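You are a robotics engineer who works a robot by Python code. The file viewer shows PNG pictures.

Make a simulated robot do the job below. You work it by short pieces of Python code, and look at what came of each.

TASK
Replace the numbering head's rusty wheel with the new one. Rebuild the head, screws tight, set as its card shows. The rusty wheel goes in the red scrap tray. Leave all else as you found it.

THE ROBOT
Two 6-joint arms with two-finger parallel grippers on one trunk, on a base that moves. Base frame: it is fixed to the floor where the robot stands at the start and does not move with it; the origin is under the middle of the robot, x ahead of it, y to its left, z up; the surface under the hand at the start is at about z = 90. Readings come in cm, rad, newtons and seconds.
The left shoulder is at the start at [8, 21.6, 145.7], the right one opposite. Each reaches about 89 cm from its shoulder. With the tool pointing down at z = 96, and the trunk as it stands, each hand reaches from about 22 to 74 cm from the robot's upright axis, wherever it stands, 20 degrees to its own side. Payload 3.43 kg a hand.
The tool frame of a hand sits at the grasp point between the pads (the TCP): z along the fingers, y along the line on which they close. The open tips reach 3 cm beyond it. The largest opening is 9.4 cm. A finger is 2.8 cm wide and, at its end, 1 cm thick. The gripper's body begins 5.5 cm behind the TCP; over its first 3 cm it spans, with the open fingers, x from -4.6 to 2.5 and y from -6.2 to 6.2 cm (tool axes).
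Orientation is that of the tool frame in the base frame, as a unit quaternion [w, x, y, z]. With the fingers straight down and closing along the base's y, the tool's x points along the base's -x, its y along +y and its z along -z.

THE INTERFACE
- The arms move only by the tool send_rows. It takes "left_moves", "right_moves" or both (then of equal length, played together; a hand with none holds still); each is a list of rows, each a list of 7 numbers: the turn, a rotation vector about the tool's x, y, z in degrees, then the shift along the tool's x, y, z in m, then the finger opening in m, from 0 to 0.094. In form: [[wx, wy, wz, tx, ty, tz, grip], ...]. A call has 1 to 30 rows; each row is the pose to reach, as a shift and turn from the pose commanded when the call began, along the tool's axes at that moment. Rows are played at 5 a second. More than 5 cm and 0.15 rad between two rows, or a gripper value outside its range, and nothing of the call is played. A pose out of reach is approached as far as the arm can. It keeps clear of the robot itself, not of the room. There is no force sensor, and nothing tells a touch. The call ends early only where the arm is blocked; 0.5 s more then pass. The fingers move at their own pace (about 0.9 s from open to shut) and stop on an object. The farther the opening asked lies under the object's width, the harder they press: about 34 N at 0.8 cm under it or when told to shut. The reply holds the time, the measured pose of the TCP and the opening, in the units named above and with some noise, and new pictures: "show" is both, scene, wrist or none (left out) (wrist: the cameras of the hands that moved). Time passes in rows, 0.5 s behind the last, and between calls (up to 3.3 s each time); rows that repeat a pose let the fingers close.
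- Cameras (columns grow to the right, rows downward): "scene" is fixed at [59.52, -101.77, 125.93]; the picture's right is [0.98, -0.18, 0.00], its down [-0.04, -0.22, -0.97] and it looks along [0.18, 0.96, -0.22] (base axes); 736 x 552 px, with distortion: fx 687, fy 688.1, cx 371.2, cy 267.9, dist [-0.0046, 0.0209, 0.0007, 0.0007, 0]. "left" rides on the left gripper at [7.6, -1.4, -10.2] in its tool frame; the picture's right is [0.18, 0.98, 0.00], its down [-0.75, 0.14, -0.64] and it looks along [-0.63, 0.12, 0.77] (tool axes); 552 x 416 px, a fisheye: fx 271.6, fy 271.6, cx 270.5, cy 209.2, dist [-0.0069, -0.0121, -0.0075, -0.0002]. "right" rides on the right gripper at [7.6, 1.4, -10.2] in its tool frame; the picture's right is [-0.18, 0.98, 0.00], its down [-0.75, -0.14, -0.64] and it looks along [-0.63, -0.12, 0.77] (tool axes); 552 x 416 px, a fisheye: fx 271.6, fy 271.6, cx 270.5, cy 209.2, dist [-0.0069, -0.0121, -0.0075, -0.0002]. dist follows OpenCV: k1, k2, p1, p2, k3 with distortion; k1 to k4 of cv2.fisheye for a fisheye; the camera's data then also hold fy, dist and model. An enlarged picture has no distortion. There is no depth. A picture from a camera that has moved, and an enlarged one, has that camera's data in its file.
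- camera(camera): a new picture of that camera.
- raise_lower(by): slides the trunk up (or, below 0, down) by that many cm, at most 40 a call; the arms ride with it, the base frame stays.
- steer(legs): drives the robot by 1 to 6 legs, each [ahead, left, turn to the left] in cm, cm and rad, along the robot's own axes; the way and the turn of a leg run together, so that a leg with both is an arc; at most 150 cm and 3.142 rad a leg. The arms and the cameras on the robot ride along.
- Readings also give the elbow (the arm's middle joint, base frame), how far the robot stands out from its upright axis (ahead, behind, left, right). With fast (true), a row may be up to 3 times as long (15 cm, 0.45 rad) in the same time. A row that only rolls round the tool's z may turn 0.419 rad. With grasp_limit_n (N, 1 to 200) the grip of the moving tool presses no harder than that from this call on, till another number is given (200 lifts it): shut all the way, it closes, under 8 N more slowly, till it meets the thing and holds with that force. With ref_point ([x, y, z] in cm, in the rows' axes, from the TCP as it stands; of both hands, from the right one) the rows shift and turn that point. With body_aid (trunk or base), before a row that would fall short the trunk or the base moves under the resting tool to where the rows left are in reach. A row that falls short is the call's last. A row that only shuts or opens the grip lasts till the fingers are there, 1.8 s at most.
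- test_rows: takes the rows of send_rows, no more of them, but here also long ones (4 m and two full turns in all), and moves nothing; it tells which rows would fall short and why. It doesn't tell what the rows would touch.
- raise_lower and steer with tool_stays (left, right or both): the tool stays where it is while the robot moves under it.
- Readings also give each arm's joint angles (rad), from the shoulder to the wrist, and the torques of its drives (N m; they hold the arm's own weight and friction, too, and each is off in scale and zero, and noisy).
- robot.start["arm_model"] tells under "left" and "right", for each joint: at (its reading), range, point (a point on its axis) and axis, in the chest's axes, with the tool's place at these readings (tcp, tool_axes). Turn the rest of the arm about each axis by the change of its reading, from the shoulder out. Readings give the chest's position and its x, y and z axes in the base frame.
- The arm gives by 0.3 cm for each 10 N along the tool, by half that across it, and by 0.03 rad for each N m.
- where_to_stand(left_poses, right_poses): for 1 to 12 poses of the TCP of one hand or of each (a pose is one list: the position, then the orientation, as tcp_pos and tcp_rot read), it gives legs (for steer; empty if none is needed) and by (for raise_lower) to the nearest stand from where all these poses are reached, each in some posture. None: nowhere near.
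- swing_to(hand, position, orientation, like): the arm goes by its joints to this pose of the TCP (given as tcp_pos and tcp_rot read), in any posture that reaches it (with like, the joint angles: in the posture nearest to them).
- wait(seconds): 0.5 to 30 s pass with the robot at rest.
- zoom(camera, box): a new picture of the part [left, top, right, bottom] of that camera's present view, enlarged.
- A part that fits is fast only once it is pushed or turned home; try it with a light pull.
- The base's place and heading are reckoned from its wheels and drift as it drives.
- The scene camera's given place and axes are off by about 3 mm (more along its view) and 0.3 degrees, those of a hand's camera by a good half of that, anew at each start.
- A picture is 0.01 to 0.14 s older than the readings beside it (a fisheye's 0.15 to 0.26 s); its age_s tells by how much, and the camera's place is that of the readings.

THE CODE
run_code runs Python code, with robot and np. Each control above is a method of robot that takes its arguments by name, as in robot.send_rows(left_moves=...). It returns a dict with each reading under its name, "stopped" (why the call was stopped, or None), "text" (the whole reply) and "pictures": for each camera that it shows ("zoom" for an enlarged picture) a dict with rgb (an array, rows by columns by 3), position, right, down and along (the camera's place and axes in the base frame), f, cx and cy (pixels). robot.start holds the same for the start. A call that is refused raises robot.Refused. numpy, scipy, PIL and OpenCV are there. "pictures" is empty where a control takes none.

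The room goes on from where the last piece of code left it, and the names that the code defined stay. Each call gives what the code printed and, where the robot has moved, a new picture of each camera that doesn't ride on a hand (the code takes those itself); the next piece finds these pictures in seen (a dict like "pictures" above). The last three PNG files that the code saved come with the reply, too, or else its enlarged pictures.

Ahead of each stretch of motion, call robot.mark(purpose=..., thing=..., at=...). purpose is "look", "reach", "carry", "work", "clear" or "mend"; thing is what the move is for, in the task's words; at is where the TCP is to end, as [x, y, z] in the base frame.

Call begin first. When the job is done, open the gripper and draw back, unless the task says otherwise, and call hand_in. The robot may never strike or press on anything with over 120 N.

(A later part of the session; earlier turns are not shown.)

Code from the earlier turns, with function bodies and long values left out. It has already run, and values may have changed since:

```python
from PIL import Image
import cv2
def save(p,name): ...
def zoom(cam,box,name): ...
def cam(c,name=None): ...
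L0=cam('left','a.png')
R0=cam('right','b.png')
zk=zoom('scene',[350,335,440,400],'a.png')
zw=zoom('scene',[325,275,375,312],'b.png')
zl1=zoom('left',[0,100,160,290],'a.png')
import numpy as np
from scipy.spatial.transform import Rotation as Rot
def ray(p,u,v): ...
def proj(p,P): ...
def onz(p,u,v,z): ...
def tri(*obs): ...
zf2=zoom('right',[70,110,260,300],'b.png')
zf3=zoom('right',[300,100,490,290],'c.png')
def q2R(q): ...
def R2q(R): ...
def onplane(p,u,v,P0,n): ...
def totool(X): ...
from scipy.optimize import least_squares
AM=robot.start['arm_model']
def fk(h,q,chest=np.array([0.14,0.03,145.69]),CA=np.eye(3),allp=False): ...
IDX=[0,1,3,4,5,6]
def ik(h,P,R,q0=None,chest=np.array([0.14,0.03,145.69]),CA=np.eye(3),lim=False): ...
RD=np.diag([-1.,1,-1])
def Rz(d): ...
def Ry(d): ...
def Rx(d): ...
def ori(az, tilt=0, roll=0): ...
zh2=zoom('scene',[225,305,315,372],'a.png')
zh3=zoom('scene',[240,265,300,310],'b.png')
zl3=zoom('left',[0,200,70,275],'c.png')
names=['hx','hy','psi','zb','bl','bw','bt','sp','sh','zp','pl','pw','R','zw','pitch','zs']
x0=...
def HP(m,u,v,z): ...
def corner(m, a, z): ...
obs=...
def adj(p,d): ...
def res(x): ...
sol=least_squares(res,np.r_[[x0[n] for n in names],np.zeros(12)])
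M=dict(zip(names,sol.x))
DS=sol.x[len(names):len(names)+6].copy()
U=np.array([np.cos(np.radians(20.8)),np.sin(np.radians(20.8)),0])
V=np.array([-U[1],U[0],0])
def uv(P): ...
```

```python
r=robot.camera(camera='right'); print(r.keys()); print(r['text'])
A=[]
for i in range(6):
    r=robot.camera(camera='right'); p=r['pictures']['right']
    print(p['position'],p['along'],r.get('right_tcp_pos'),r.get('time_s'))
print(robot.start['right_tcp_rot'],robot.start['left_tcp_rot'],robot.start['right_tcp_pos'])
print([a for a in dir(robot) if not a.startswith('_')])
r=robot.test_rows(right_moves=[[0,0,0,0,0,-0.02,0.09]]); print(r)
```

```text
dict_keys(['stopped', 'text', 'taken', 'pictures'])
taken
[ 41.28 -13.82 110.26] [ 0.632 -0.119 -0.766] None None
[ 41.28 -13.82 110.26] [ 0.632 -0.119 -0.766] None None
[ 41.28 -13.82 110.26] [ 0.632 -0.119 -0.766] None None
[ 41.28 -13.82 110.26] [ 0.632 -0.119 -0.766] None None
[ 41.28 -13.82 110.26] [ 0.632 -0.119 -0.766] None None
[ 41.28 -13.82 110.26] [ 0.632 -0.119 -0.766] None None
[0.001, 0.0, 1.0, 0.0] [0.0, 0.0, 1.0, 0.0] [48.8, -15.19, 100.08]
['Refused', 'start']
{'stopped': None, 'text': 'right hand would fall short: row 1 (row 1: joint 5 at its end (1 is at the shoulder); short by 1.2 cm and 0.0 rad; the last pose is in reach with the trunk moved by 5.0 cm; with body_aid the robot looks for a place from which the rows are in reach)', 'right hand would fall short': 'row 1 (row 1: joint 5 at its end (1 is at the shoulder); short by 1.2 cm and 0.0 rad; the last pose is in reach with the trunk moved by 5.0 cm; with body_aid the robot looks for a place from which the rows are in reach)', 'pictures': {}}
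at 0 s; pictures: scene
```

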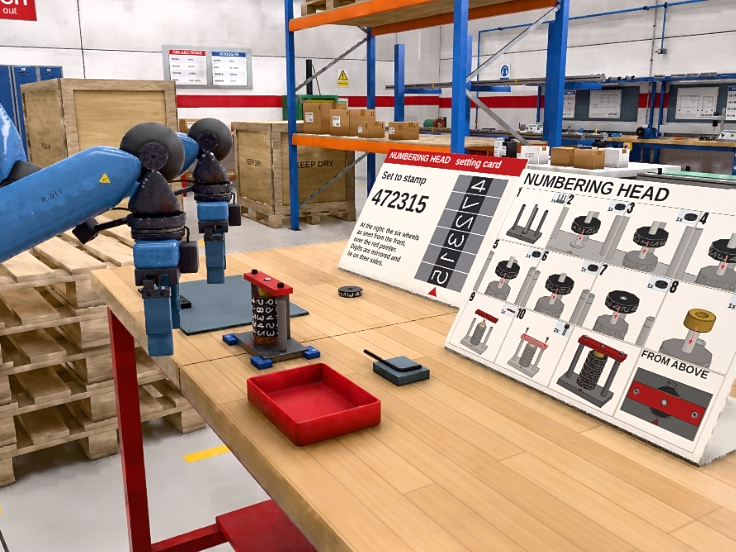

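```python
CH0=np.array([0.0,0.0,145.69])
def iks(h,P,R,ch=CH0):
    out=[]
    for j5 in (0,):
      for j7 in (0,2,-2):
        q0=np.array(AM[h]['at']); q0[1]=.7;q0[3]=1.0;q0[5]=-1.2;q0[6]=j7;q0[4]=j5
        q,e,m=ik(h,np.array(P,float),R,q0,chest=ch)
        q[6]=(q[6]+np.pi)%(2*np.pi)-np.pi
        rg=np.array(AM[h]['range']); m=np.minimum(q-rg[:,0],rg[:,1]-q)[IDX].min()
        out.append((e>1e-3,-m,q))
    out.sort(key=lambda t:t[:2]); return out[0][2],('FAIL' if out[0][0] else 'ok'),round(-out[0][1],2)
def at(G,R,g): return np.array(G,float)-R@np.array(g,float)
for ro in (90,-90):
    R=ori(20.8,30,ro); print('key',ro,R[:,0],iks('right',at([76.1,-9.6,91.5],R,[0,0,2.3]),R))
for az in (-40,-20,0,20,40,60,80,100):
    R=ori(az,60,-90); print('use',az,R[:,0],iks('right',at([64,-6,104.3],R,[6.5,0,2.3]),R),iks('right',at([60.7,3.2,104.3],R,[6.5,0,2.3]),R)[1:])
for z in (95.5,98,100,102): print('holder',z,iks('left',[47.7,22.7,z],RD))
for ro in (0,180):
  for az in (2.8,38.8):
    for tl in (38,45):
        R=ori(az,tl,ro); print('wheel',ro,az,tl,[iks('left',at([62.4,-1.3,z],R,[0,0,2.1]),R) for z in (92,104)])
for az in (-26,-8,10,28,46):
    R=ori(az,45,180); print('new',az,iks('left',at([79.4,28,90.6],R,[0,0,2.1]),R))
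for az in (-50,-35,-20,-5,10):
    R=ori(az,45,180); print('tray',az,iks('left',at([65,-22,91],R,[0,0,2.1]),R))
```

```text
key 90 [-0.355  0.935 -0.   ] (array([-0.137,  0.779,  0.   ,  0.546,  0.154, -0.819,  1.269]), 'ok', np.float64(0.51))
key -90 [ 0.355 -0.935 -0.   ] (array([-0.137,  0.779,  0.   ,  0.546,  0.154, -0.819, -1.873]), 'ok', np.float64(0.51))
use -40 [-0.643 -0.766 -0.   ] (array([-0.635,  0.623,  0.   ,  0.978, -1.029, -1.381, -0.147]), 'ok', np.float64(0.63)) ('ok', np.float64(0.56))
use -20 [-0.342 -0.94  -0.   ] (array([-0.621,  0.382,  0.   ,  1.375, -0.887, -1.172, -0.495]), 'ok', np.float64(0.84)) ('ok', np.float64(0.73))
use 0 [-0. -1. -0.] (array([-0.546,  0.201,  0.   ,  1.635, -0.587, -0.948, -0.906]), 'ok', np.float64(0.93)) ('ok', np.float64(0.96))
use 20 [ 0.342 -0.94  -0.   ] (array([-0.4  ,  0.087,  0.   ,  1.781, -0.061, -0.822, -1.504]), 'ok', np.float64(0.78)) ('ok', np.float64(0.84))
use 40 [ 0.643 -0.766 -0.   ] (array([-0.211,  0.067,  0.   ,  1.805,  0.522, -0.949, -2.153]), 'ok', np.float64(0.76)) ('ok', np.float64(0.76))
use 60 [ 0.866 -0.5   -0.   ] (array([-0.042,  0.149,  0.   ,  1.704,  0.876, -1.259, -2.59 ]), 'ok', np.float64(0.41)) ('ok', np.float64(0.6))
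use 80 [ 0.985 -0.174 -0.   ] (array([ 0.059,  0.307,  0.   ,  1.487,  1.036, -1.584, -2.891]), 'ok', np.float64(0.11)) ('ok', np.float64(0.25))
use 100 [ 0.985  0.174 -0.   ] (array([ 0.094,  0.523,  0.   ,  1.149,  1.054, -1.854,  3.095]), 'ok', np.float64(-0.09)) ('ok', np.float64(-0.04))
holder 95.5 (array([ 0.029,  0.128,  0.   ,  1.74 , -0.   , -1.868, -0.028]), 'ok', np.float64(0.14))
holder 98 (array([ 0.029,  0.143,  0.   ,  1.801, -0.   , -1.944, -0.028]), 'ok', np.float64(0.06))
holder 100 (array([ 0.029,  0.158,  0.   ,  1.846, -0.   , -2.005, -0.028]), 'ok', np.float64(0.0))
holder 102 (array([ 0.029,  0.177,  0.   ,  1.888, -0.   , -2.065, -0.028]), 'ok', np.float64(-0.06))
wheel 0 2.8 38 [(array([-0.526,  0.323,  0.   ,  1.279, -0.395, -1.057,  0.674]), 'ok', np.float64(0.95)), (array([-0.526,  0.357,  0.   ,  1.608, -0.347, -1.395,  0.535]), 'ok', np.float64(0.61))]
wheel 0 2.8 45 [(array([-0.551,  0.275,  0.   ,  1.29 , -0.516, -0.943,  0.772]), 'ok', np.float64(1.06)), (array([-0.551,  0.297,  0.   ,  1.637, -0.431, -1.273,  0.585]), 'ok', np.float64(0.73))]
wheel 0 38.8 38 [(array([-0.627,  0.572,  0.   ,  0.88 , -0.661, -1.314,  1.433]), 'ok', np.float64(0.69)), (array([-0.627,  0.555,  0.   ,  1.287, -0.637, -1.626,  1.196]), 'ok', np.float64(0.38))]
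wheel 0 38.8 45 [(array([-0.664,  0.572,  0.   ,  0.822, -0.801, -1.284,  1.536]), 'ok', np.float64(0.72)), (array([-0.664,  0.531,  0.   ,  1.269, -0.759, -1.576,  1.248]), 'ok', np.float64(0.43))]
wheel 180 2.8 38 [(array([-0.526,  0.323,  0.   ,  1.279, -0.395, -1.057, -2.467]), 'ok', np.float64(0.53)), (array([-0.526,  0.356,  0.   ,  1.608, -0.347, -1.395, -2.606]), 'ok', np.float64(0.4))]
wheel 180 2.8 45 [(array([-0.551,  0.275,  0.   ,  1.291, -0.516, -0.943, -2.37 ]), 'ok', np.float64(0.63)), (array([-0.551,  0.297,  0.   ,  1.637, -0.431, -1.272, -2.557]), 'ok', np.float64(0.45))]
wheel 180 38.8 38 [(array([-0.627,  0.571,  0.   ,  0.881, -0.661, -1.314, -1.709]), 'ok', np.float64(0.69)), (array([-0.627,  0.554,  0.   ,  1.288, -0.637, -1.626, -1.945]), 'ok', np.float64(0.38))]
wheel 180 38.8 45 [(array([-0.664,  0.571,  0.   ,  0.823, -0.801, -1.284, -1.606]), 'ok', np.float64(0.72)), (array([-0.664,  0.531,  0.   ,  1.27 , -0.759, -1.576, -1.894]), 'ok', np.float64(0.43))]
new -26 (array([ 0.232,  0.769,  0.   ,  0.456,  0.656, -0.686,  2.096]), 'FAIL', np.float64(0.42))
new -8 (array([ 0.155,  0.813,  0.   ,  0.32 ,  0.513, -0.419,  2.457]), 'FAIL', np.float64(0.29))
new 10 (array([ 0.066,  0.779,  0.   ,  0.386, -0.203, -0.39 , -2.876]), 'ok', np.float64(0.13))
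new 28 (array([-0.018,  0.877,  0.   ,  0.203, -0.75 , -0.48 , -2.085]), 'FAIL', np.float64(0.17))
new 46 (array([-0.083,  0.784,  0.   ,  0.455, -0.708, -0.82 , -1.923]), 'FAIL', np.float64(0.42))
tray -50 (array([-0.59 ,  0.819,  0.   ,  0.318,  0.505, -0.42 ,  2.472]), 'ok', np.float64(0.28))
tray -35 (array([-0.664,  0.751,  0.   ,  0.456, -0.091, -0.424, -3.021]), 'ok', np.float64(-0.02))
tray -20 (array([-0.736,  0.773,  0.   ,  0.425, -0.537, -0.515, -2.386]), 'FAIL', np.float64(0.39))
tray -5 (array([-0.798,  0.779,  0.   ,  0.448, -0.673, -0.706, -2.065]), 'FAIL', np.float64(0.41))
tray 10 (array([-0.843,  0.833,  0.   ,  0.384, -0.744, -0.899, -1.788]), 'FAIL', np.float64(0.35))
at 0 s; pictures: none, as the robot has not moved
```

```python
from scipy.spatial.transform import Slerp
from scipy.ndimage import gaussian_filter1d
CMD={'left':[np.array([54.0,18.87,100.06]),RD.copy()],'right':[np.array([48.77,-15.31,100.06]),RD.copy()]}
GR={'left':9.4,'right':9.4}
LAST=robot.start; LOG=[]
def rv(R): return Rot.from_matrix(R).as_rotvec()
def dense(h,wps,blend=0.0,start=None):
    pts=[start or (CMD[h][0],CMD[h][1],GR[h])]
    for w in wps:
        P=np.array(w[0],float) if w[0] is not None else pts[-1][0]
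        R=w[1] if len(w)>1 and w[1] is not None else pts[-1][1]
        g=w[2] if len(w)>2 and w[2] is not None else pts[-1][2]
        pts.append((P,R,g))
    D=[]
    for a,b in zip(pts[:-1],pts[1:]):
        r=rv(a[1].T@b[1]); n=max(2,int(max(np.linalg.norm(b[0]-a[0])/0.05,np.linalg.norm(r)/0.002)))
        t=np.arange(n)/n
        Q=(Rot.from_matrix(a[1])*Rot.from_rotvec(np.outer(t,r))).as_quat()
        D.append(np.c_[a[0]+np.outer(t,b[0]-a[0]),Q,a[2]+t*(b[2]-a[2])])
    D.append(np.r_[pts[-1][0],Rot.from_matrix(pts[-1][1]).as_quat(),pts[-1][2]][None])
    D=np.vstack(D)
    for i in range(1,len(D)):
        if D[i,3:7]@D[i-1,3:7]<0: D[i,3:7]*=-1
    if blend>0:
        s=blend/0.05; k=min(int(4*s)+1,len(D)-1)
        E=np.vstack([2*D[0]-D[k:0:-1],D,2*D[-1]-D[-2:-k-2:-1]])
        D2=gaussian_filter1d(E,s,axis=0,mode='nearest')[k:-k]; D2[0]=D[0];D2[-1]=D[-1]; D=D2
    return D
def timed(D,v=3.5,w=0.135,ramp=2.0,n=None):
    Rr_=Rot.from_quat(D[:,3:7]); da=(Rr_[:-1].inv()*Rr_[1:]).magnitude()
    c=np.r_[0,np.cumsum(np.maximum(np.maximum(np.linalg.norm(np.diff(D[:,:3],axis=0),axis=1)/v,da/w),1e-9))]
    L=c[-1]; N=n or max(1,int(np.ceil(L+min(ramp,np.sqrt(L*ramp)))))
    tt=np.linspace(0,N,N*20+1); rp=max(min(ramp,N/2),1e-3)
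    sp=np.minimum(1,np.minimum(tt,N-tt)/rp)+1e-6; s=np.r_[0,np.cumsum((sp[1:]+sp[:-1])/2)]; s=s/s[-1]*L
    out=[]
    for x in s[20::20]:
        d=np.array([np.interp(x,c,D[:,j]) for j in range(8)])
        out.append((d[:3],Rot.from_quat(d[3:7]).as_matrix(),float(np.clip(d[7],0,9.4))))
    return out
def plan(h,wps,blend=0.0,start=None,**k): return timed(dense(h,wps,blend,start),**k)
def rows(h,poses):
    P0,R0=CMD[h]
    return [[float(x) for x in np.r_[np.degrees(rv(R0.T@R)),R0.T@(P-P0)/100,min(0.094,g/100)]] for P,R,g in poses]
def meas(h,r=None):
    r=r or LAST; return np.array(r[h+'_tcp_pos']),q2R(r[h+'_tcp_rot'])
def report(h):
    P,R=meas(h); print(h,'t',LAST['time_s'],'cmd',CMD[h][0],'err',P-CMD[h][0],'rot(deg,base)',np.degrees(rv(R@CMD[h][1].T)),'w',LAST[h+'_gripper_width'],'q',LAST[h+'_joint angles'],'tau',LAST[h+'_joint torques'],'chest',LAST['chest position'][2])
def play(left=None,right=None,quiet=False,**k):
    global LAST
    T={h:p for h,p in(('left',left),('right',right)) if p}
    N=max(len(p) for p in T.values())
    for h in T: T[h]=list(T[h])+[T[h][-1]]*(N-len(T[h]))
    nch=int(np.ceil(N/30)); sz=int(np.ceil(N/nch))
    for i in range(0,N,sz):
        r=robot.send_rows(**{h+'_moves':rows(h,p[i:i+sz]) for h,p in T.items()},**k); LAST=r
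        for h,p in T.items():
            e=p[i:i+sz][-1]; CMD[h]=[e[0].copy(),e[1].copy()]; GR[h]=e[2]
            LOG.append((h,CMD[h][0].copy(),CMD[h][1].copy(),r))
        if r['stopped']:
            print('STOPPED',r['stopped'],'\n',r['text']); 
            for h in T: report(h)
            raise RuntimeError('stopped')
    if not quiet:
        for h in T: report(h)
    return r
def check(h,poses,verbose=False):
    q=np.array(LAST[h+'_joint angles']); ch=np.r_[0,0,LAST['chest position'][2]]; mm=9;ee=0;dq=0
    for P,R,g in poses:
        q1,e,m=ik(h,P,R,q,chest=ch); dq=max(dq,np.abs(q1-q).max()); q=q1; mm=min(mm,m);ee=max(ee,e)
        if verbose: print(P,q,round(m,2),round(e,4))
    print('check',h,len(poses),'rows; margin',round(mm,3),'err',round(ee,4),'max dq',round(dq,2),'end q',q)
    return mm>0 and ee<1e-3
def hold(h,g,n=1): return [(CMD[h][0],CMD[h][1],g)]*n
Rk=ori(20.8,30,-90)
Gk=np.array([76.3,-9.9,91.5]); Pk=at(Gk,Rk,[0,0,2.2])
pre=Pk-Rk[:,2]*7
print(Pk,pre)
T=plan('right',[([60,-16,102],ori(20.8,15,-35),5),(pre,Rk,2.5)],blend=2)
check('right',T,True)
print(robot.test_rows(right_moves=rows('right',T))['text'])
```

```text
[ 75.272 -10.291  93.405] [ 72.    -11.533  99.467]
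[ 49.142 -15.333 100.124] [-0.151  0.204  0.     1.789 -0.002 -1.985  0.118] 0.02 0.0
[ 50.256 -15.401 100.317] [-0.148  0.22   0.     1.773 -0.008 -1.958  0.017] 0.05 0.0
[ 51.743 -15.493 100.574] [-0.142  0.241  0.     1.751 -0.01  -1.921 -0.118] 0.09 0.0
[ 53.229 -15.584 100.83 ] [-0.135  0.261  0.     1.729 -0.007 -1.883 -0.253] 0.12 0.0
[ 54.715 -15.675 101.087] [-0.125  0.282  0.     1.704  0.001 -1.844 -0.388] 0.16 0.0
[ 56.201 -15.767 101.344] [-0.113  0.304  0.     1.677  0.015 -1.805 -0.524] 0.2 0.0
[ 57.688 -15.857 101.6  ] [-0.101  0.327  0.     1.647  0.034 -1.766 -0.661] 0.24 0.0
[ 59.183 -15.909 101.823] [-0.088  0.351  0.     1.613  0.056 -1.726 -0.798] 0.28 0.0
[ 60.739 -15.675 101.799] [-0.086  0.375  0.     1.57   0.066 -1.676 -0.929] 0.33 0.0
[ 62.342 -15.127 101.505] [-0.095  0.398  0.     1.519  0.062 -1.611 -1.051] 0.4 0.0
[ 63.952 -14.529 101.166] [-0.103  0.421  0.     1.464  0.06  -1.542 -1.173] 0.46 0.0
[ 65.561 -13.93  100.826] [-0.11   0.446  0.     1.405  0.063 -1.472 -1.297] 0.54 0.0
[ 67.171 -13.331 100.487] [-0.114  0.473  0.     1.341  0.072 -1.4   -1.424] 0.61 0.0
[ 68.781 -12.732 100.147] [-0.117  0.503  0.     1.272  0.086 -1.327 -1.556] 0.68 0.0
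[ 70.39  -12.133  99.807] [-0.118  0.537  0.     1.194  0.106 -1.252 -1.693] 0.76 0.0
[ 71.597 -11.683  99.552] [-0.117  0.566  0.     1.13   0.125 -1.195 -1.8  ] 0.81 0.0
[ 72.    -11.533  99.467] [-0.117  0.576  0.     1.107  0.132 -1.176 -1.836] 0.83 0.0
check right 17 rows; margin 0.023 err 0.0 max dq 0.14 end q [-0.117  0.576  0.     1.107  0.132 -1.176 -1.836]
every row is in reach
at 0 s; pictures: scene
```

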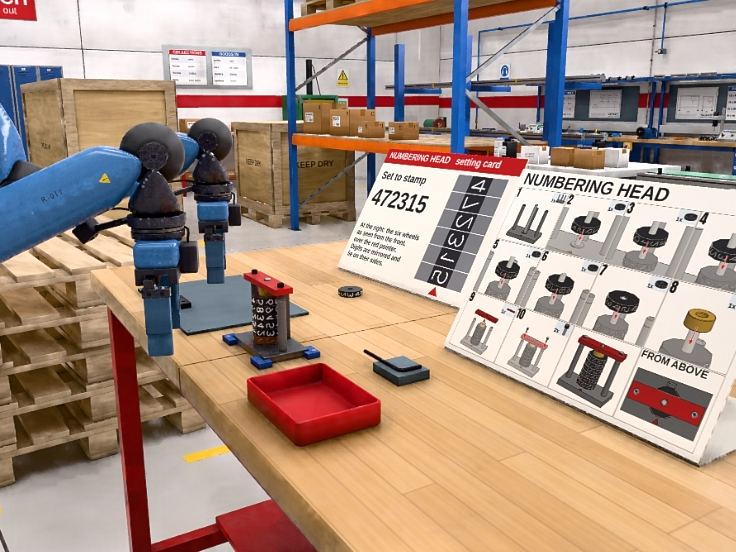

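```python
robot.mark(purpose='reach',thing='hex key',at=[float(x) for x in Pk])
play(right=T)
PIC={}
def snap(h,name=None,box=None,key=None):
    p=zoom(h,box,name or 'tmp_.png') if box is not None else cam(h,name)
    p=dict(p)
    if h!='scene':
        p['cmd']=(CMD[h][0].copy(),CMD[h][1].copy()); p['meas']=meas(h); p['hand']=h
    if key: PIC[key]=p
    return p
p=snap('right','a.png',key='k1'); print(p['position'])
p2=snap('right','b.png',[200,20,380,200],key='k1z'); print(p2['f'],p2['cx'],p2['cy'])
p3=snap('scene','c.png',[320,290,450,390],key='k1s')
```

```text
right t 3.8 cmd [ 72.    -11.533  99.467] err [ 0.13  -0.027 -0.057] rot(deg,base) [-0.344 -0.053  0.018] w 2.49 q [-0.117, 0.579, 0.0, 1.103, 0.129, -1.175, -1.836] tau [-0.97, 19.18, 0.72, 8.62, 0.14, 0.77, 0.0] chest 145.69
[ 68.99 -20.98 107.6 ]
624.4 211.5 572.9
at 4 s; pictures: scene, a.png, b.png, c.png
```

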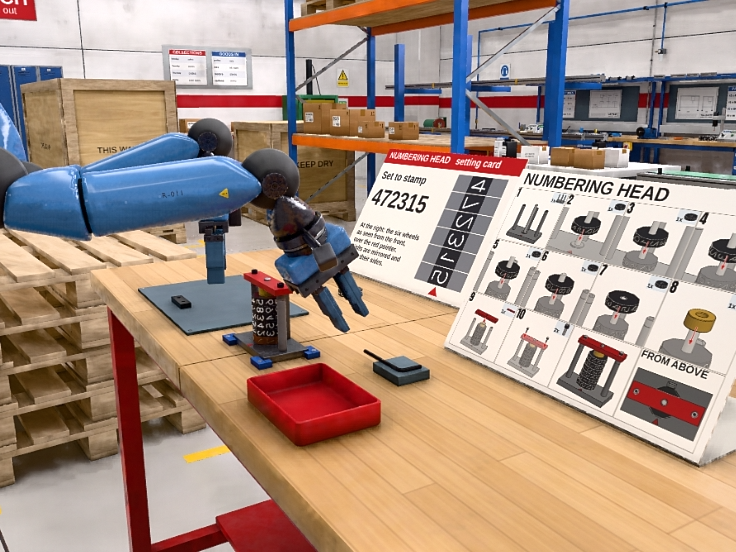

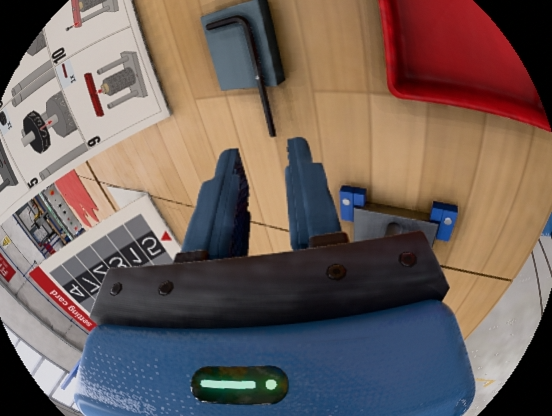

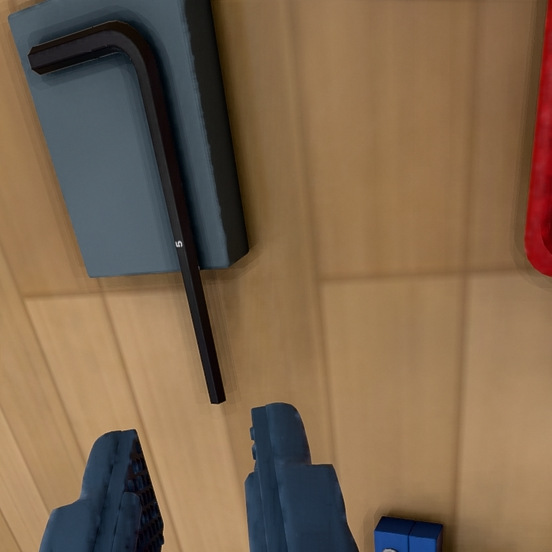

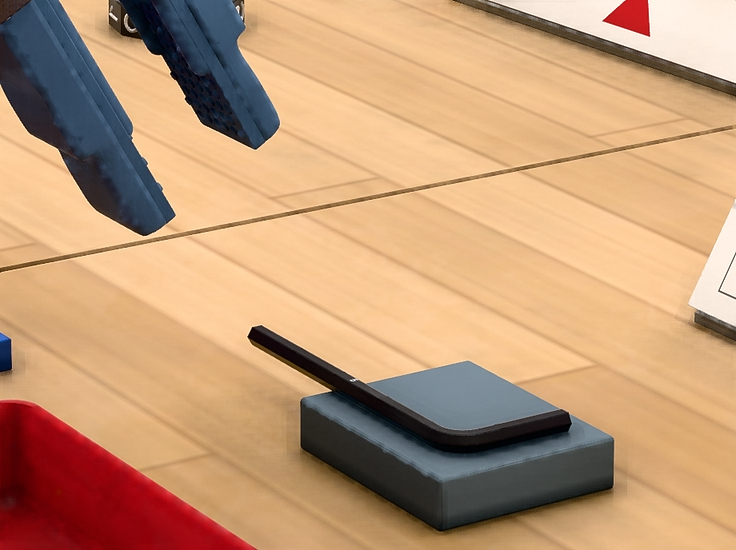

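```python
a=snap('right','a.png',[215,110,325,200],key='k1f')
b=snap('scene','b.png',[310,285,390,345],key='k1sf')
c=snap('right','c.png',[195,0,295,100],key='k1b')
for z in (a,b,c): print(z['f'],z['cx'],z['cy'])
P,R=CMD['right']
for sx in (1.4,-1.4):
  for sy in (1.25,-1.25):
    X=P+R@np.array([sx,sy,2.8]); print(sx,sy,proj(a,X),proj(b,X),proj(adj(b,DS),X))
```

```text
1281.1 278.4 546.4
6314.6 562.9 -157.0
919.0 392.9 944.2
1.4 1.25 [379.313 228.151] [349.271 415.108] [346.985 384.587]
1.4 -1.25 [155.897 266.119] [473.903 312.558] [471.45  282.097]
-1.4 1.25 [409.31  436.409] [259.342 366.186] [256.82 336.46]
-1.4 -1.25 [209.991 466.474] [381.745 266.498] [379.067 236.823]
at 4 s; pictures: a.png, b.png, c.png
```

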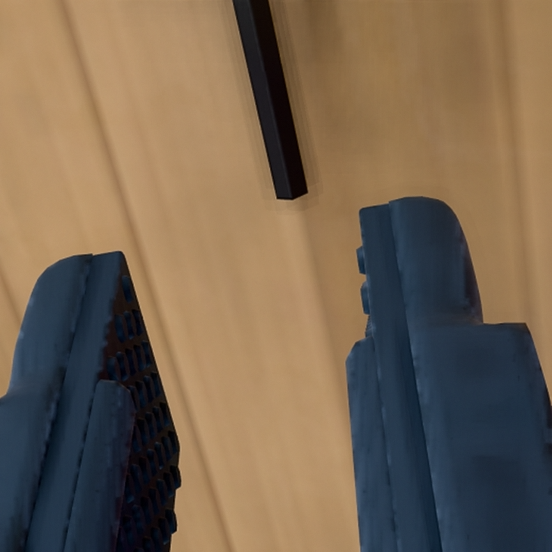

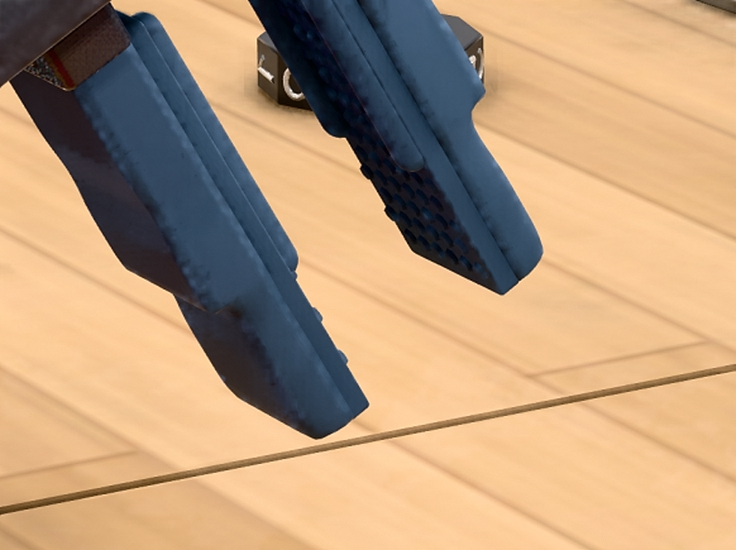

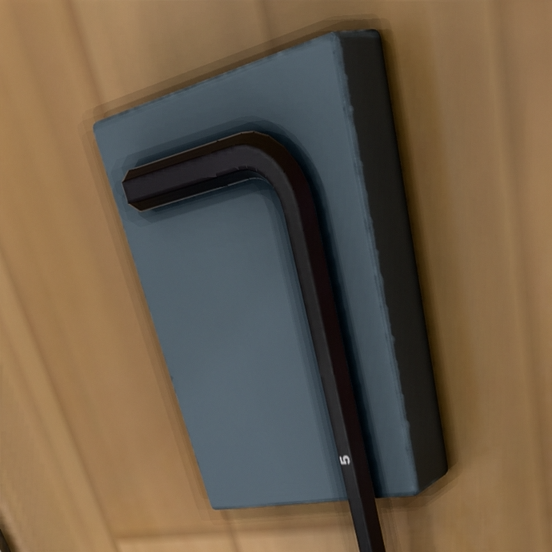

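```python
def mount_from(p,P,R):
    return R.T@(np.array(p['position'])-P), R.T@np.c_[p['right'],p['down'],p['along']]
def ortho(A):
    u,s,vt=np.linalg.svd(A); return u@vt
ms=[mount_from(R0,*meas('right',robot.start)),mount_from(PIC['k1'],*PIC['k1']['meas'])]
ml=mount_from(L0,*meas('left',robot.start))
print(ms,ml)
# nominal mounts (mirror images of each other)
Fy=np.diag([1,-1,1.]);
pr=(ms[0][0]+ms[1][0]+Fy@ml[0])/3; Ar=ortho(ms[0][1]+ms[1][1]+Fy@ml[1]@np.diag([-1,1,1.]))
MNT={'right':(pr,Ar),'left':(Fy@pr,Fy@Ar@np.diag([-1,1,1.]))}
print(MNT)
STOP={'L0':dict(hand='left',cmd=(np.array([54.0,18.87,100.06]),RD.copy()),meas=meas('left',robot.start)),
      'R0':dict(hand='right',cmd=(np.array([48.77,-15.31,100.06]),RD.copy()),meas=meas('right',robot.start)),
      'k1':dict(hand='right',cmd=PIC['k1']['cmd'],meas=PIC['k1']['meas'])}
class BA:
    def __init__(s): s.par={}; s.obs=[]; s.extra=[]; s.val={}
    def add(s,n,v,sig=None):
        v=np.atleast_1d(np.array(v,float)); s.par[n]=(v,None if sig is None else np.ones_like(v)*sig); s.val[n]=v.copy()
    def stop(s,n,sp=0.07,sr=0.004):
        s.add('st_'+n,np.zeros(6),np.r_[[sp]*3,[sr]*3])
        c=STOP[n]['cmd'];m=STOP[n]['meas']; d=np.r_[m[0]-c[0],rv(m[1]@c[1].T)]
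        s.extra.append(lambda v,n=n,d=d:(v['st_'+n]-d)/np.r_[[.07]*3,[.003]*3])
    def pose(s,v,n):
        c=STOP[n]['cmd']; d=v['st_'+n]; return c[0]+d[:3],Rot.from_rotvec(d[3:]).as_matrix()@c[1]
    def camof(s,v,p,n,pose=None,hand=None):
        if n=='scene': return adj(p,v['scene'])
        h=hand or STOP[n]['hand']; P,R=pose or s.pose(v,n); d=v['m_'+h]
        A=R@Rot.from_rotvec(d[3:]).as_matrix()@MNT[h][1]; q=dict(p)
        q['position']=P+R@(MNT[h][0]+d[:3]); q['right'],q['down'],q['along']=A.T; return q
    def see(s,p,n,fn,px,sig=1.5,tag=''): s.obs.append((p,n,fn,np.array(px,float),sig,tag))
    def solve(s,show=True):
        ks=list(s.par); ix=np.cumsum([0]+[len(s.par[k][0]) for k in ks])
        un=lambda x:{k:x[ix[i]:ix[i+1]] for i,k in enumerate(ks)}
        def f(x):
            v=un(x); r=[]; cc={}
            for p,n,fn,px,sig,tag in s.obs:
                k=(id(p),n)
                if k not in cc: cc[k]=s.camof(v,p,n)
                r.append((proj(cc[k],fn(v))-px)/sig)
            for k in ks:
                if s.par[k][1] is not None: r.append((v[k]-s.par[k][0])/s.par[k][1])
            for e in s.extra: r.append(np.atleast_1d(e(v)))
            return np.concatenate(r)
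        so=least_squares(f,np.concatenate([s.val[k] for k in ks]),loss='soft_l1',f_scale=2,x_scale='jac')
        s.val=un(so.x); s.sd=un(np.sqrt(np.diag(np.linalg.pinv(so.jac.T@so.jac))))
        for i,o in enumerate(s.obs):
            e=so.fun[2*i:2*i+2]
            if np.abs(e).max()>2.5: print('  big',i,o[1],o[5],o[3],e*o[4])
        if show:
            for k in ks:
                if show is True or any(k.startswith(t) for t in show): print(k,s.val[k],'+-',s.sd[k])
B=BA()
B.add('scene',np.zeros(6),np.r_[.3,.5,.3,[.005]*3]); B.add('m_right',np.zeros(6),np.r_[[.17]*3,[.003]*3]); B.add('m_left',np.zeros(6),np.r_[[.17]*3,[.003]*3])
for n in STOP: B.stop(n)
B.add('fg',[1.38,0.07,2.85],[.04,.04,.12])
B.add('head',[M[n] for n in names])
B.add('zt',[90.0],0.5)
hm=lambda v:dict(zip(names,v['head']))
for p,fn,px in obs:
    B.see(p,'scene' if p['position'][1]<-50 else 'L0',lambda v,fn=fn:fn(hm(v)),px,1.5,'head')
def tipf(n,sx,sy,w):
    def f(v):
        P,R=B.pose(v,n); g=v['fg']; return P+R@np.array([sx*g[0],sy*(w/2+g[1]),g[2]])
    return f
B.see(PIC['k1f'],'k1',tipf('k1',1,1,2.5),(359,208),2,'tip');B.see(PIC['k1f'],'k1',tipf('k1',1,-1,2.5),(122,250),2,'tip');B.see(PIC['k1f'],'k1',tipf('k1',-1,-1,2.5),(179,440),6,'tip')
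B.see(PIC['k1sf'],'scene',tipf('k1',1,1,2.5),(370,406),2,'tip');B.see(PIC['k1sf'],'scene',tipf('k1',1,-1,2.5),(502,296),2,'tip');B.see(PIC['k1sf'],'scene',tipf('k1',-1,-1,2.5),(411,251),2,'tip')
B.see(zf2,'R0',tipf('R0',1,-1,9.4),(372,179),2,'tip');B.see(zf3,'R0',tipf('R0',1,1,9.4),(107,160),2,'tip');B.see(zf2,'R0',tipf('R0',-1,-1,9.4),(411,262),3,'tip')
# block: x,y,yaw,lu,lv,h ; key: bend corner x,y,yaw,long,short
B.add('blk',[78.4,-19,20.8,5.2,6.4,1.25]); B.add('key',[79.3,-17.7,20.8,9.2,3.3])
def blk(i,j,k):
    def f(v):
        b=v['blk']; return np.r_[b[:2],v['zt'][0]]+Rz(b[2])@np.array([i*b[3],j*b[4],k*b[5]])
    return f
def keyp(su,sv,du,dv,dz):
    def f(v):
        b=v['key']; return np.r_[b[:2],v['zt'][0]+v['blk'][5]+.25]+Rz(b[2])@np.array([su*b[4]+du,sv*b[3]+dv,dz])
    return f
for ijk,px in {(0,0,0):(393,432),(0,0,1):(393,355),(1,0,1):(652,291),(1,0,0):(651,368),(1,1,1):(436,177),(0,1,1):(185,234),(0,1,0):(186,308)}.items(): B.see(zk,'scene',blk(*ijk),px,2,'blk')
for ijk,px in {(0,0,0):(381,28),(0,0,1):(337,31),(1,0,1):(92,124),(1,1,1):(212,509),(0,1,1):(418,496),(0,1,0):(448,473)}.items(): B.see(PIC['k1b'],'k1',blk(*ijk),px,2,'blk')
B.see(zk,'scene',keyp(0,1,-.289,0,0),(108,143),1.5,'key');B.see(zk,'scene',keyp(0,1,.144,0,.25),(129,125),1.5,'key');B.see(zk,'scene',keyp(1,0,0,-.289,0),(589,268),1.5,'key');B.see(zk,'scene',keyp(1,0,0,.144,.25),(570,250),1.5,'key')
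B.see(PIC['k1f'],'k1',keyp(0,1,.144,0,.25),(277,198),1.5,'key');B.see(PIC['k1f'],'k1',keyp(0,1,-.289,0,0),(308,193),1.5,'key')
B.see(PIC['k1b'],'k1',keyp(1,0,0,-.144,.25),(122,182),1.5,'key');B.see(PIC['k1b'],'k1',keyp(1,0,0,.144,.25),(128,203),1.5,'key')
B.solve()
```

```text
[(array([  7.5  ,   1.37 , -10.195]), array([[-0.185, -0.754, -0.63 ],
       [ 0.983, -0.141, -0.119],
       [ 0.   , -0.641,  0.767]])), (array([  7.738,   1.382, -10.193]), array([[-0.184, -0.752, -0.633],
       [ 0.983, -0.142, -0.117],
       [-0.002, -0.644,  0.765]]))] (array([  7.59,  -1.42, -10.24]), array([[ 0.184, -0.753, -0.631],
       [ 0.983,  0.141,  0.119],
       [-0.001, -0.642,  0.766]]))
{'right': (array([  7.609,   1.391, -10.209]), array([[-0.184, -0.753, -0.632],
       [ 0.983, -0.141, -0.118],
       [-0.   , -0.643,  0.766]])), 'left': (array([  7.609,  -1.391, -10.209]), array([[ 0.184, -0.753, -0.632],
       [ 0.983,  0.141,  0.118],
       [ 0.   , -0.643,  0.766]]))}
  big 19 L0 head [398. 222.] [-8.439  1.179]
scene [-0.042  0.128 -0.219 -0.001 -0.     0.002] +- [0.23  0.376 0.194 0.002 0.001 0.002]
m_right [-0.035  0.111  0.034 -0.011 -0.003  0.006] +- [0.064 0.074 0.105 0.005 0.003 0.003]
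m_left [ 0.151 -0.007 -0.065  0.001  0.003 -0.002] +- [0.129 0.169 0.12  0.003 0.003 0.003]
st_L0 [-0.017 -0.021 -0.062 -0.001  0.001  0.001] +- [0.049 0.05  0.057 0.002 0.002 0.002]
st_R0 [ 0.015  0.06   0.01  -0.    -0.001 -0.   ] +- [0.05  0.056 0.05  0.002 0.002 0.002]
st_k1 [ 0.082 -0.014 -0.03  -0.001  0.006 -0.002] +- [0.055 0.05  0.049 0.003 0.003 0.002]
fg [1.353 0.084 2.872] +- [0.023 0.015 0.096]
head [ 62.142  -1.204  21.065 100.861   6.      1.382   0.858   4.9     0.594  91.289   6.2     3.523   2.388  98.646   1.183 101.144] +- [0.08  0.18  0.16  0.097 0.036 0.009 0.015 0.037 0.016 0.108 0.045 0.023 0.019 0.098 0.006 0.098]
zt [90.106] +- [0.114]
blk [ 78.245 -19.06   21.39    5.118   6.328   1.355] +- [0.086 0.084 0.233 0.034 0.036 0.025]
key [ 79.074 -17.701  22.588   9.23    3.095] +- [0.595 0.095 3.488 0.196 0.568]
at 4 s; pictures: none, as the robot has not moved
```

```python
B.add('klab',[0.5])
lab=lambda v:keyp(0,v['klab'][0],0,0,.25)(v)
B.see(zk,'scene',lab,(266,206),1.5,'lab');B.see(PIC['k1b'],'k1',lab,(344.5,460),1.5,'lab')
B.obs=[o for o in B.obs if not (o[5]=='head' and o[3][0]==398)]
B.solve()
for o in B.obs:
    if o[5]!='head': print(o[1],o[5],o[3],proj(B.camof(B.val,o[0],o[1]),o[2](B.val))-o[3])
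print(keyp(0,1,0,0,0)(B.val),keyp(0,0,0,0,0)(B.val))
```

```text
scene [-0.025  0.105 -0.194 -0.001 -0.001  0.002] +- [0.23  0.375 0.193 0.002 0.001 0.002]
m_right [-0.036  0.112  0.017 -0.011 -0.003  0.006] +- [0.063 0.074 0.104 0.005 0.003 0.003]
m_left [ 0.144 -0.012 -0.022  0.001  0.002 -0.002] +- [0.128 0.169 0.118 0.003 0.003 0.003]
st_L0 [-0.016 -0.021 -0.067 -0.001  0.001  0.001] +- [0.049 0.05  0.057 0.002 0.002 0.002]
st_R0 [ 0.015  0.06   0.01   0.    -0.001 -0.   ] +- [0.05  0.056 0.05  0.002 0.002 0.002]
st_k1 [ 0.081 -0.013 -0.027 -0.002  0.005 -0.002] +- [0.055 0.05  0.049 0.003 0.003 0.002]
fg [1.353 0.085 2.864] +- [0.023 0.015 0.096]
head [ 62.133  -1.2    21.119 100.872   5.989   1.384   0.867   4.904   0.587  91.292   6.198   3.523   2.389  98.652   1.183 101.147] +- [0.08  0.18  0.161 0.096 0.036 0.009 0.015 0.037 0.016 0.108 0.045 0.023 0.019 0.097 0.006 0.098]
zt [90.121] +- [0.113]
blk [ 78.245 -19.069  21.406   5.119   6.329   1.358] +- [0.086 0.083 0.232 0.034 0.036 0.024]
key [ 78.93  -17.718  21.775   9.182   3.233] +- [0.103 0.083 0.408 0.05  0.058]
klab [0.489] +- [0.003]
k1 tip [359. 208.] [-1.607 -1.412]
k1 tip [122. 250.] [-1.874  0.506]
k1 tip [179. 440.] [-0.664  5.172]
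scene tip [370. 406.] [-4.697  0.27 ]
scene tip [502. 296.] [-2.772  1.758]
scene tip [411. 251.] [-0.824  2.115]
R0 tip [372. 179.] [-1.807  0.778]
R0 tip [107. 160.] [-1.753 -1.061]
R0 tip [411. 262.] [-1.189  1.345]
scene blk [393. 432.] [ 0.691 -0.552]
scene blk [393. 355.] [ 1.503 -2.681]
scene blk [652. 291.] [-0.234 -0.526]
scene blk [651. 368.] [-0.869 -0.426]
scene blk [436. 177.] [-0.837 -0.516]
scene blk [185. 234.] [ 1.068 -2.206]
scene blk [186. 308.] [-0.032 -1.024]
k1 blk [381.  28.] [2.01  0.462]
k1 blk [337.  31.] [0.676 0.092]
k1 blk [ 92. 124.] [-1.337 -1.322]
k1 blk [212. 509.] [-1.181  0.885]
k1 blk [418. 496.] [ 0.278 -0.777]
k1 blk [448. 473.] [ 1.963 -1.071]
scene key [108. 143.] [0.023 0.053]
scene key [129. 125.] [-0.072  0.159]
scene key [589. 268.] [-0.358  3.04 ]
scene key [570. 250.] [ 3.434 -1.235]
k1 key [277. 198.] [-0.278  0.779]
k1 key [308. 193.] [ 0.227 -0.721]
k1 key [122. 182.] [0.877 0.132]
k1 key [128. 203.] [1.404 0.4  ]
scene lab [266. 206.] [1.157 0.606]
k1 lab [344.5 460. ] [1.118 0.551]
[75.524 -9.192 91.728] [ 78.93  -17.718  91.728]
at 4 s; pictures: none, as the robot has not moved
```

```python
def keygrasp(a=0.62):
    k=B.val['key']; Rk=ori(k[2],30,-90); G=keyp(0,1,0,-1.75,0)(B.val)
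    return at(G,Rk,[0,0,B.val['fg'][2]-a]),Rk
Pk,Rk=keygrasp(); print(Pk)
T=plan('right',[(Pk-Rk[:,2]*2.0,Rk,1.4)],v=2)
check('right',T); play(right=T)
def newstop(n,h):
    STOP[n]=dict(hand=h,cmd=(CMD[h][0].copy(),CMD[h][1].copy()),meas=meas(h)); B.stop(n)
newstop('k2','right')
a=snap('right','a.png',[205,95,315,195],key='k2f')
c=snap('right','b.png',[180,0,290,100],key='k2b')
b=snap('scene','c.png',[335,315,415,375],key='k2s')
```

```text
[ 75.131 -11.233  93.671]
check right 5 rows; margin 0.75 err 0.0 max dq 0.11 end q [-0.108  0.686  0.     0.785  0.164 -0.969 -1.901]
right t 5.5 cmd [ 74.203 -11.604  95.403] err [ 0.017  0.134 -0.143] rot(deg,base) [-0.198  0.227  0.226] w 1.79 q [-0.108, 0.686, 0.0, 0.787, 0.161, -0.976, -1.902] tau [-0.32, 21.34, 0.68, 8.4, 0.25, 0.63, -0.01] chest 145.69
at 6 s; pictures: scene, a.png, b.png, c.png
```

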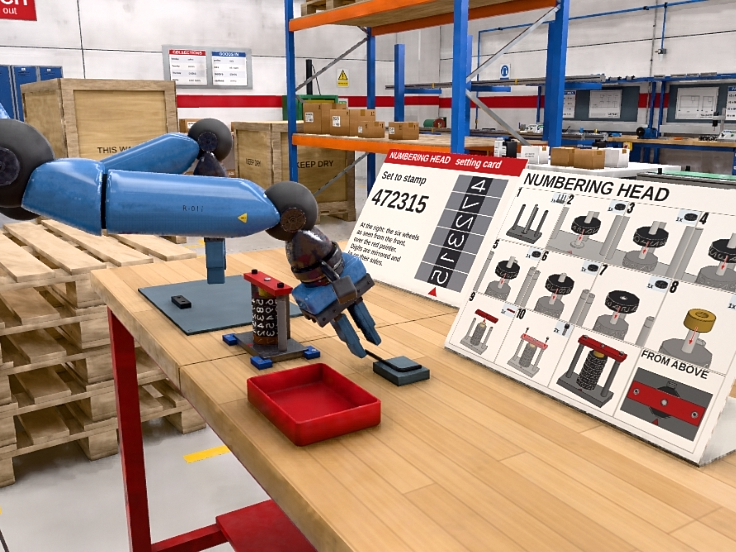

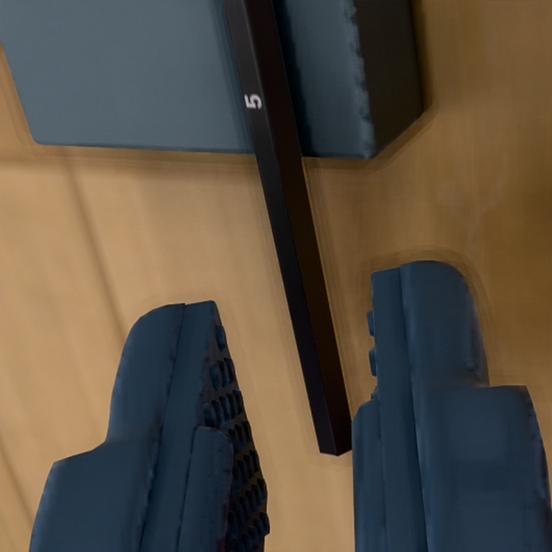

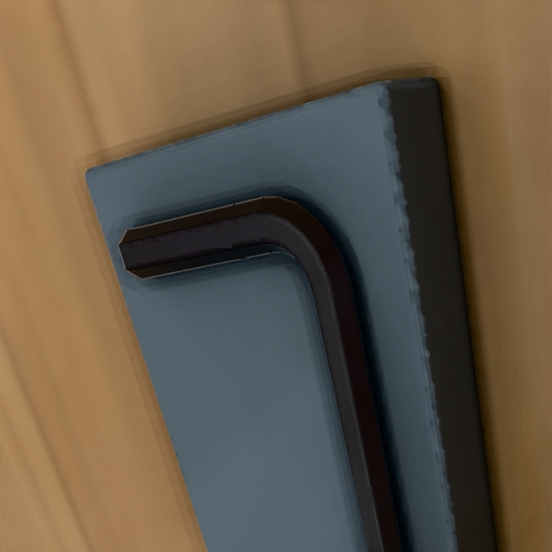

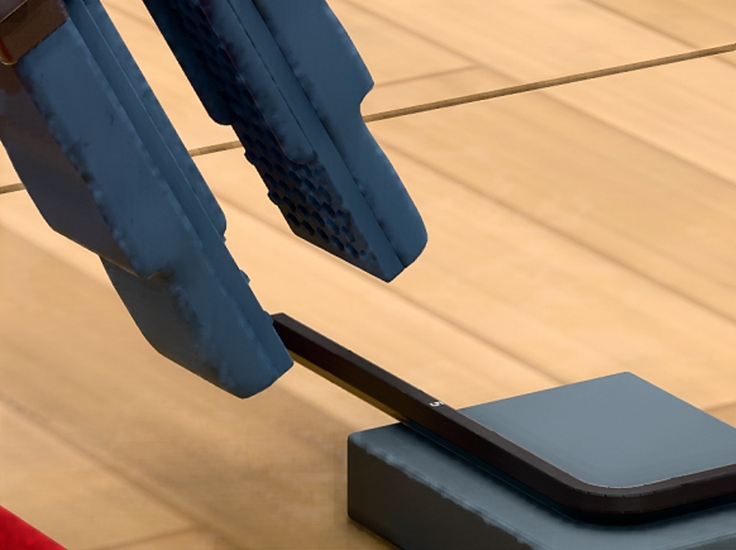

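```python
B.add('w_k2',[1.6],.3)
def tipw(n,sx,sy,wn):
    def f(v):
        P,R=B.pose(v,n); g=v['fg']; return P+R@np.array([sx*g[0],sy*(v[wn][0]/2+g[1]),g[2]])
    return f
B.see(PIC['k2f'],'k2',tipw('k2',1,1,'w_k2'),(371,273),2,'tip');B.see(PIC['k2f'],'k2',tipw('k2',1,-1,'w_k2'),(215,300),2,'tip')
B.see(PIC['k2s'],'scene',tipw('k2',1,1,'w_k2'),(294,364),2,'tip');B.see(PIC['k2s'],'scene',tipw('k2',1,-1,'w_k2'),(388,283),2,'tip');B.see(PIC['k2s'],'scene',tipw('k2',-1,-1,'w_k2'),(295,234),2,'tip')
for ijk,px in {(0,0,0):(440,78),(0,0,1):(387,80),(1,0,1):(85,169)}.items(): B.see(PIC['k2b'],'k2',blk(*ijk),px,2,'blk')
for ijk,px in {(1,1,1):(35,143),(0,1,1):(374,158),(0,1,0):(424,113)}.items(): B.see(PIC['k2f'],'k2',blk(*ijk),px,2,'blk')
B.see(PIC['k2f'],'k2',lab,(253.5,101),1.5,'lab')
B.see(PIC['k2f'],'k2',keyp(0,1,.144,0,.25),(320,453),1.5,'key');B.see(PIC['k2f'],'k2',keyp(0,1,-.144,0,.25),(338,456),1.5,'key')
B.see(PIC['k2b'],'k2',keyp(1,0,0,-.144,.25),(118,244),1.5,'key');B.see(PIC['k2b'],'k2',keyp(1,0,0,.144,.25),(124,270),1.5,'key')
B.solve()
for o in B.obs:
    if o[5]=='tip' or o[1]=='k2': print(o[1],o[5],o[3],proj(B.camof(B.val,o[0],o[1]),o[2](B.val))-o[3])
P,R=B.pose(B.val,'k2')
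print('key in tool',R.T@(keyp(0,1,0,0,0)(B.val)-P),R.T@(keyp(0,0,0,0,0)(B.val)-P))
print(keygrasp()[0],Pk)
```

```text
big 31 scene tip [370. 406.] [-6.152 -0.218]
  big 53 scene key [570. 250.] [ 4.463 -0.897]
scene [-0.073  0.158 -0.219 -0.001 -0.     0.002] +- [0.222 0.353 0.189 0.002 0.001 0.002]
m_right [-0.036  0.085  0.    -0.011 -0.001  0.002] +- [0.056 0.063 0.099 0.004 0.003 0.002]
m_left [ 0.123 -0.011 -0.014  0.001  0.002 -0.002] +- [0.123 0.169 0.117 0.003 0.003 0.003]
st_L0 [-0.015 -0.021 -0.068 -0.001  0.001  0.001] +- [0.049 0.05  0.057 0.002 0.002 0.002]
st_R0 [ 0.015  0.06   0.01   0.    -0.001 -0.   ] +- [0.05  0.056 0.05  0.002 0.002 0.002]
st_k1 [ 0.073 -0.041 -0.027 -0.     0.008 -0.007] +- [0.04  0.041 0.04  0.003 0.003 0.003]
fg [1.348 0.087 2.867] +- [0.02  0.014 0.095]
head [ 62.152  -1.212  21.06  100.855   5.989   1.383   0.867   4.903   0.587  91.281   6.193   3.522   2.389  98.637   1.182 101.13 ] +- [0.07  0.179 0.156 0.093 0.035 0.008 0.015 0.037 0.016 0.103 0.044 0.022 0.018 0.093 0.006 0.094]
zt [90.134] +- [0.102]
blk [ 78.21  -19.133  21.18    5.099   6.329   1.338] +- [0.068 0.066 0.188 0.03  0.03  0.022]
key [ 78.908 -17.788  21.586   9.211   3.244] +- [0.078 0.064 0.293 0.045 0.04 ]
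klab [0.489] +- [0.002]
st_k2 [ 0.015  0.103 -0.069 -0.004  0.001  0.006] +- [0.039 0.043 0.042 0.002 0.002 0.002]
w_k2 [1.682] +- [0.039]
k1 tip [359. 208.] [-0.408 -0.085]
k1 tip [122. 250.] [-0.803  1.021]
k1 tip [179. 440.] [-0.691  5.108]
scene tip [370. 406.] [-6.152 -0.218]
scene tip [502. 296.] [-3.509  1.428]
scene tip [411. 251.] [-0.742  1.528]
R0 tip [372. 179.] [-1.369  0.553]
R0 tip [107. 160.] [-1.457 -0.033]
R0 tip [411. 262.] [-1.288  0.961]
k2 tip [371. 273.] [ 1.538 -1.963]
k2 tip [215. 300.] [-4.226  0.41 ]
scene tip [294. 364.] [ 4.959 -2.3  ]
scene tip [388. 283.] [0.061 1.556]
scene tip [295. 234.] [-1.195  2.066]
k2 blk [440.  78.] [ 0.267 -1.83 ]
k2 blk [387.  80.] [-2.762  0.962]
k2 blk [ 85. 169.] [-2.483  0.83 ]
k2 blk [ 35. 143.] [-1.201  0.6  ]
k2 blk [374. 158.] [-0.55  0.67]
k2 blk [424. 113.] [ 0.991 -1.048]
k2 lab [253.5 101. ] [ 0.035 -0.034]
k2 key [320. 453.] [ 0.063 -1.243]
k2 key [338. 456.] [ 0.539 -1.176]
k2 key [118. 244.] [-0.04  1.09]
k2 key [124. 270.] [2.156 0.283]
key in tool [-1.632  0.006  4.156] [7.579 0.097 4.139]
[ 75.119 -11.263  93.668] [ 75.131 -11.233  93.671]
at 6 s; pictures: none, as the robot has not moved
```

```python
a=snap('right','a.png',[205,95,315,195],key='k2f2')
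c=snap('right','b.png',[180,0,290,100],key='k2b2')
b=snap('scene','c.png',[335,315,415,375],key='k2s2')
print(a['position'],PIC['k2f']['position'],a['along'],PIC['k2f']['along'])
```

```text
[ 71.29 -21.11 103.56] [ 71.29 -21.11 103.56] [ 0.211  0.767 -0.606] [ 0.211  0.767 -0.606]
at 6 s; pictures: a.png, b.png, c.png
```

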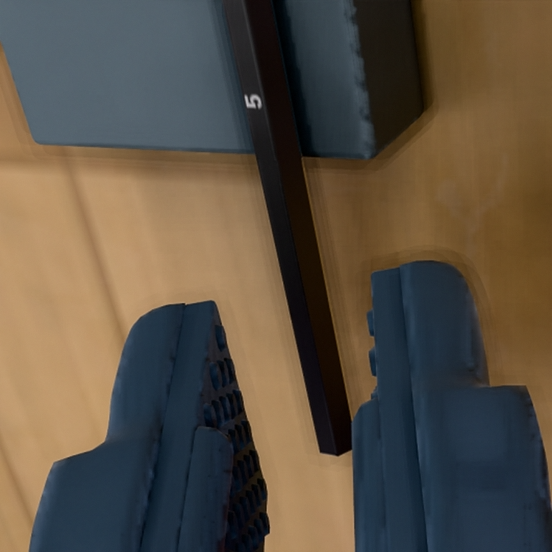

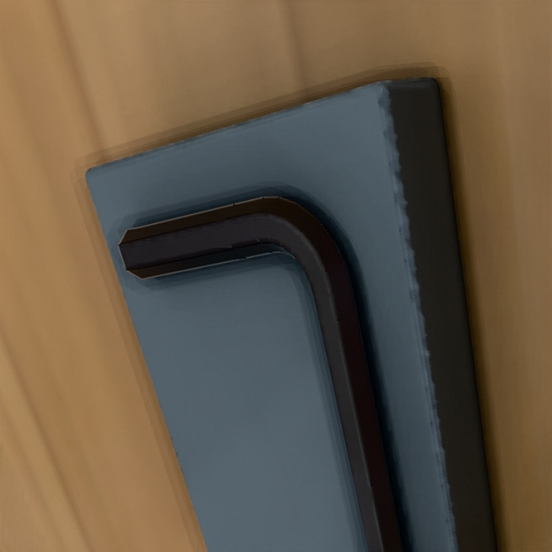

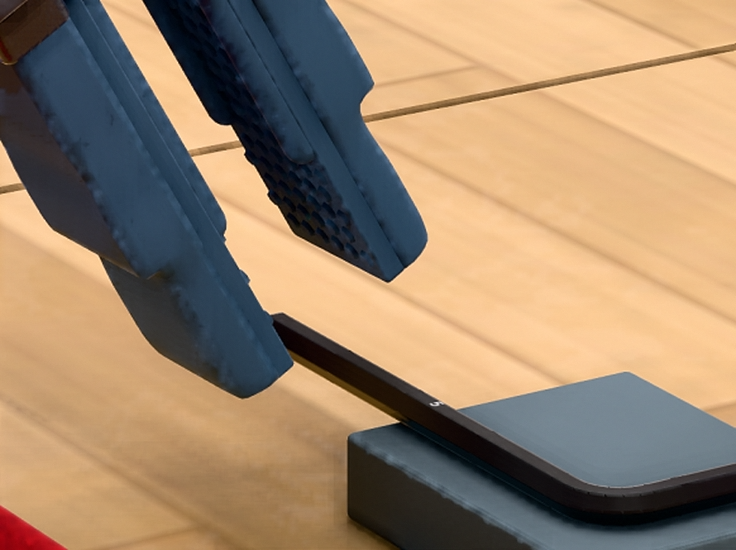

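```python
Pk,Rk=keygrasp(0.68); Rk=CMD['right'][1]
GR['right']=1.1
T=plan('right',[(Pk,Rk,1.1)],v=0.8)
play(right=T+hold('right',1.1,0)+[(Pk,Rk,0.0)]*2)
KEY_PICK=(Pk.copy(),Rk.copy())
a=snap('right','a.png',[190,0,340,190],key='k3f')
b=snap('scene','b.png',[340,325,430,392],key='k3s')
```

```text
right t 7.8 cmd [ 75.147 -11.252  93.616] err [ 0.033 -0.018 -0.046] rot(deg,base) [-0.284  0.151  0.264] w 0.41 q [-0.112, 0.777, 0.0, 0.557, 0.178, -0.838, -1.929] tau [-0.7, 21.97, 0.69, 7.79, 0.23, 0.72, -0.03] chest 145.69
at 8 s; pictures: scene, a.png, b.png
```

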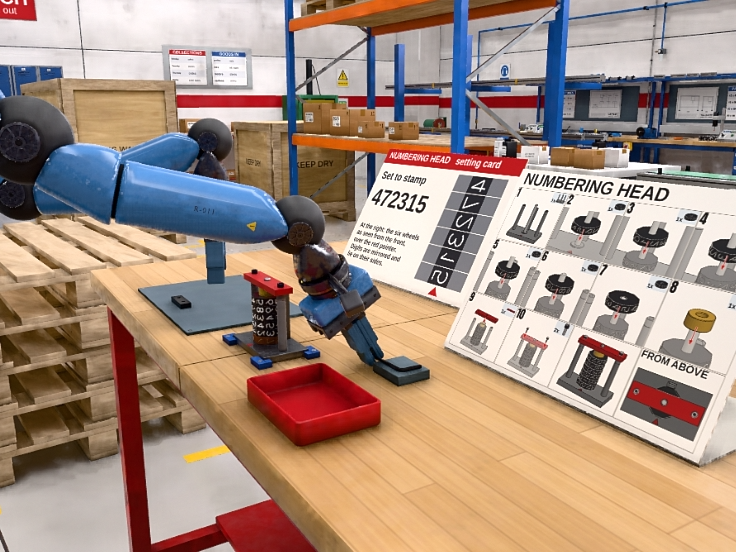

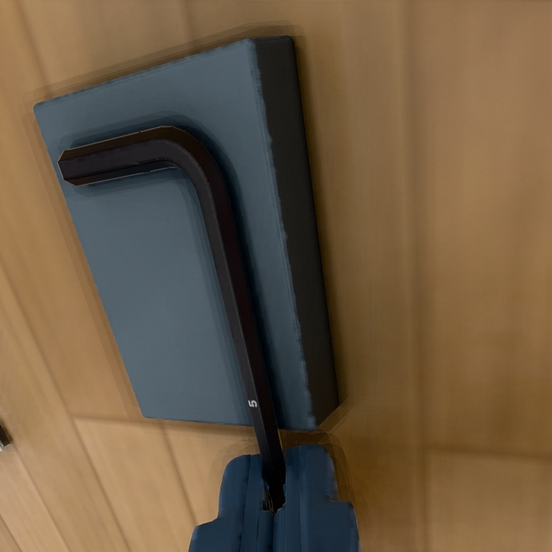

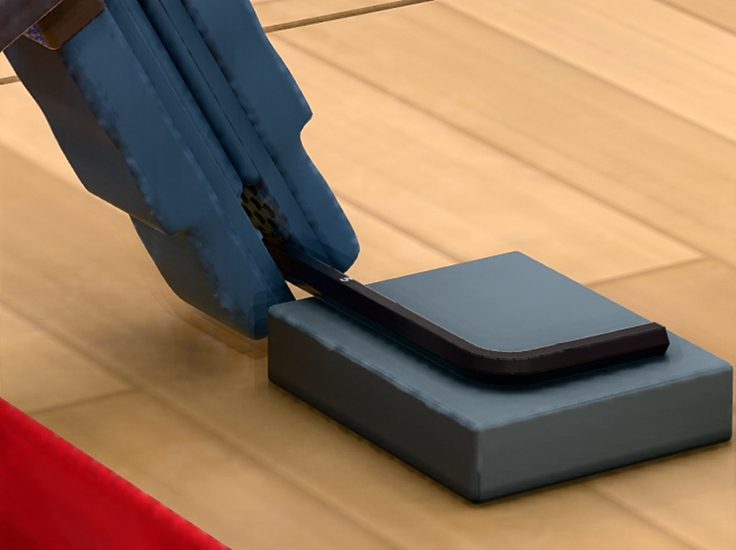

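```python
def enh(p,name,gamma=0.5,crop=None,scale=1):
    im=np.asarray(p['rgb']).astype(float)/255
    if crop: im=im[crop[1]:crop[3],crop[0]:crop[2]]
    im=(np.clip(im,0,1)**gamma*255).astype(np.uint8)
    if scale!=1: im=cv2.resize(im,None,fx=scale,fy=scale,interpolation=cv2.INTER_CUBIC)
    Image.fromarray(im).save(name)
s1=snap('scene',None,[272,277,289,290]); enh(s1,'a.png',.45)
s2=snap('scene',None,[246,265,263,278]); enh(s2,'b.png',.45)
s3=snap('left',None,[5,235,60,265]); enh(s3,'c.png',.45)
```

```text
at 8 s; pictures: b.png, tmp_.png, c.png
```

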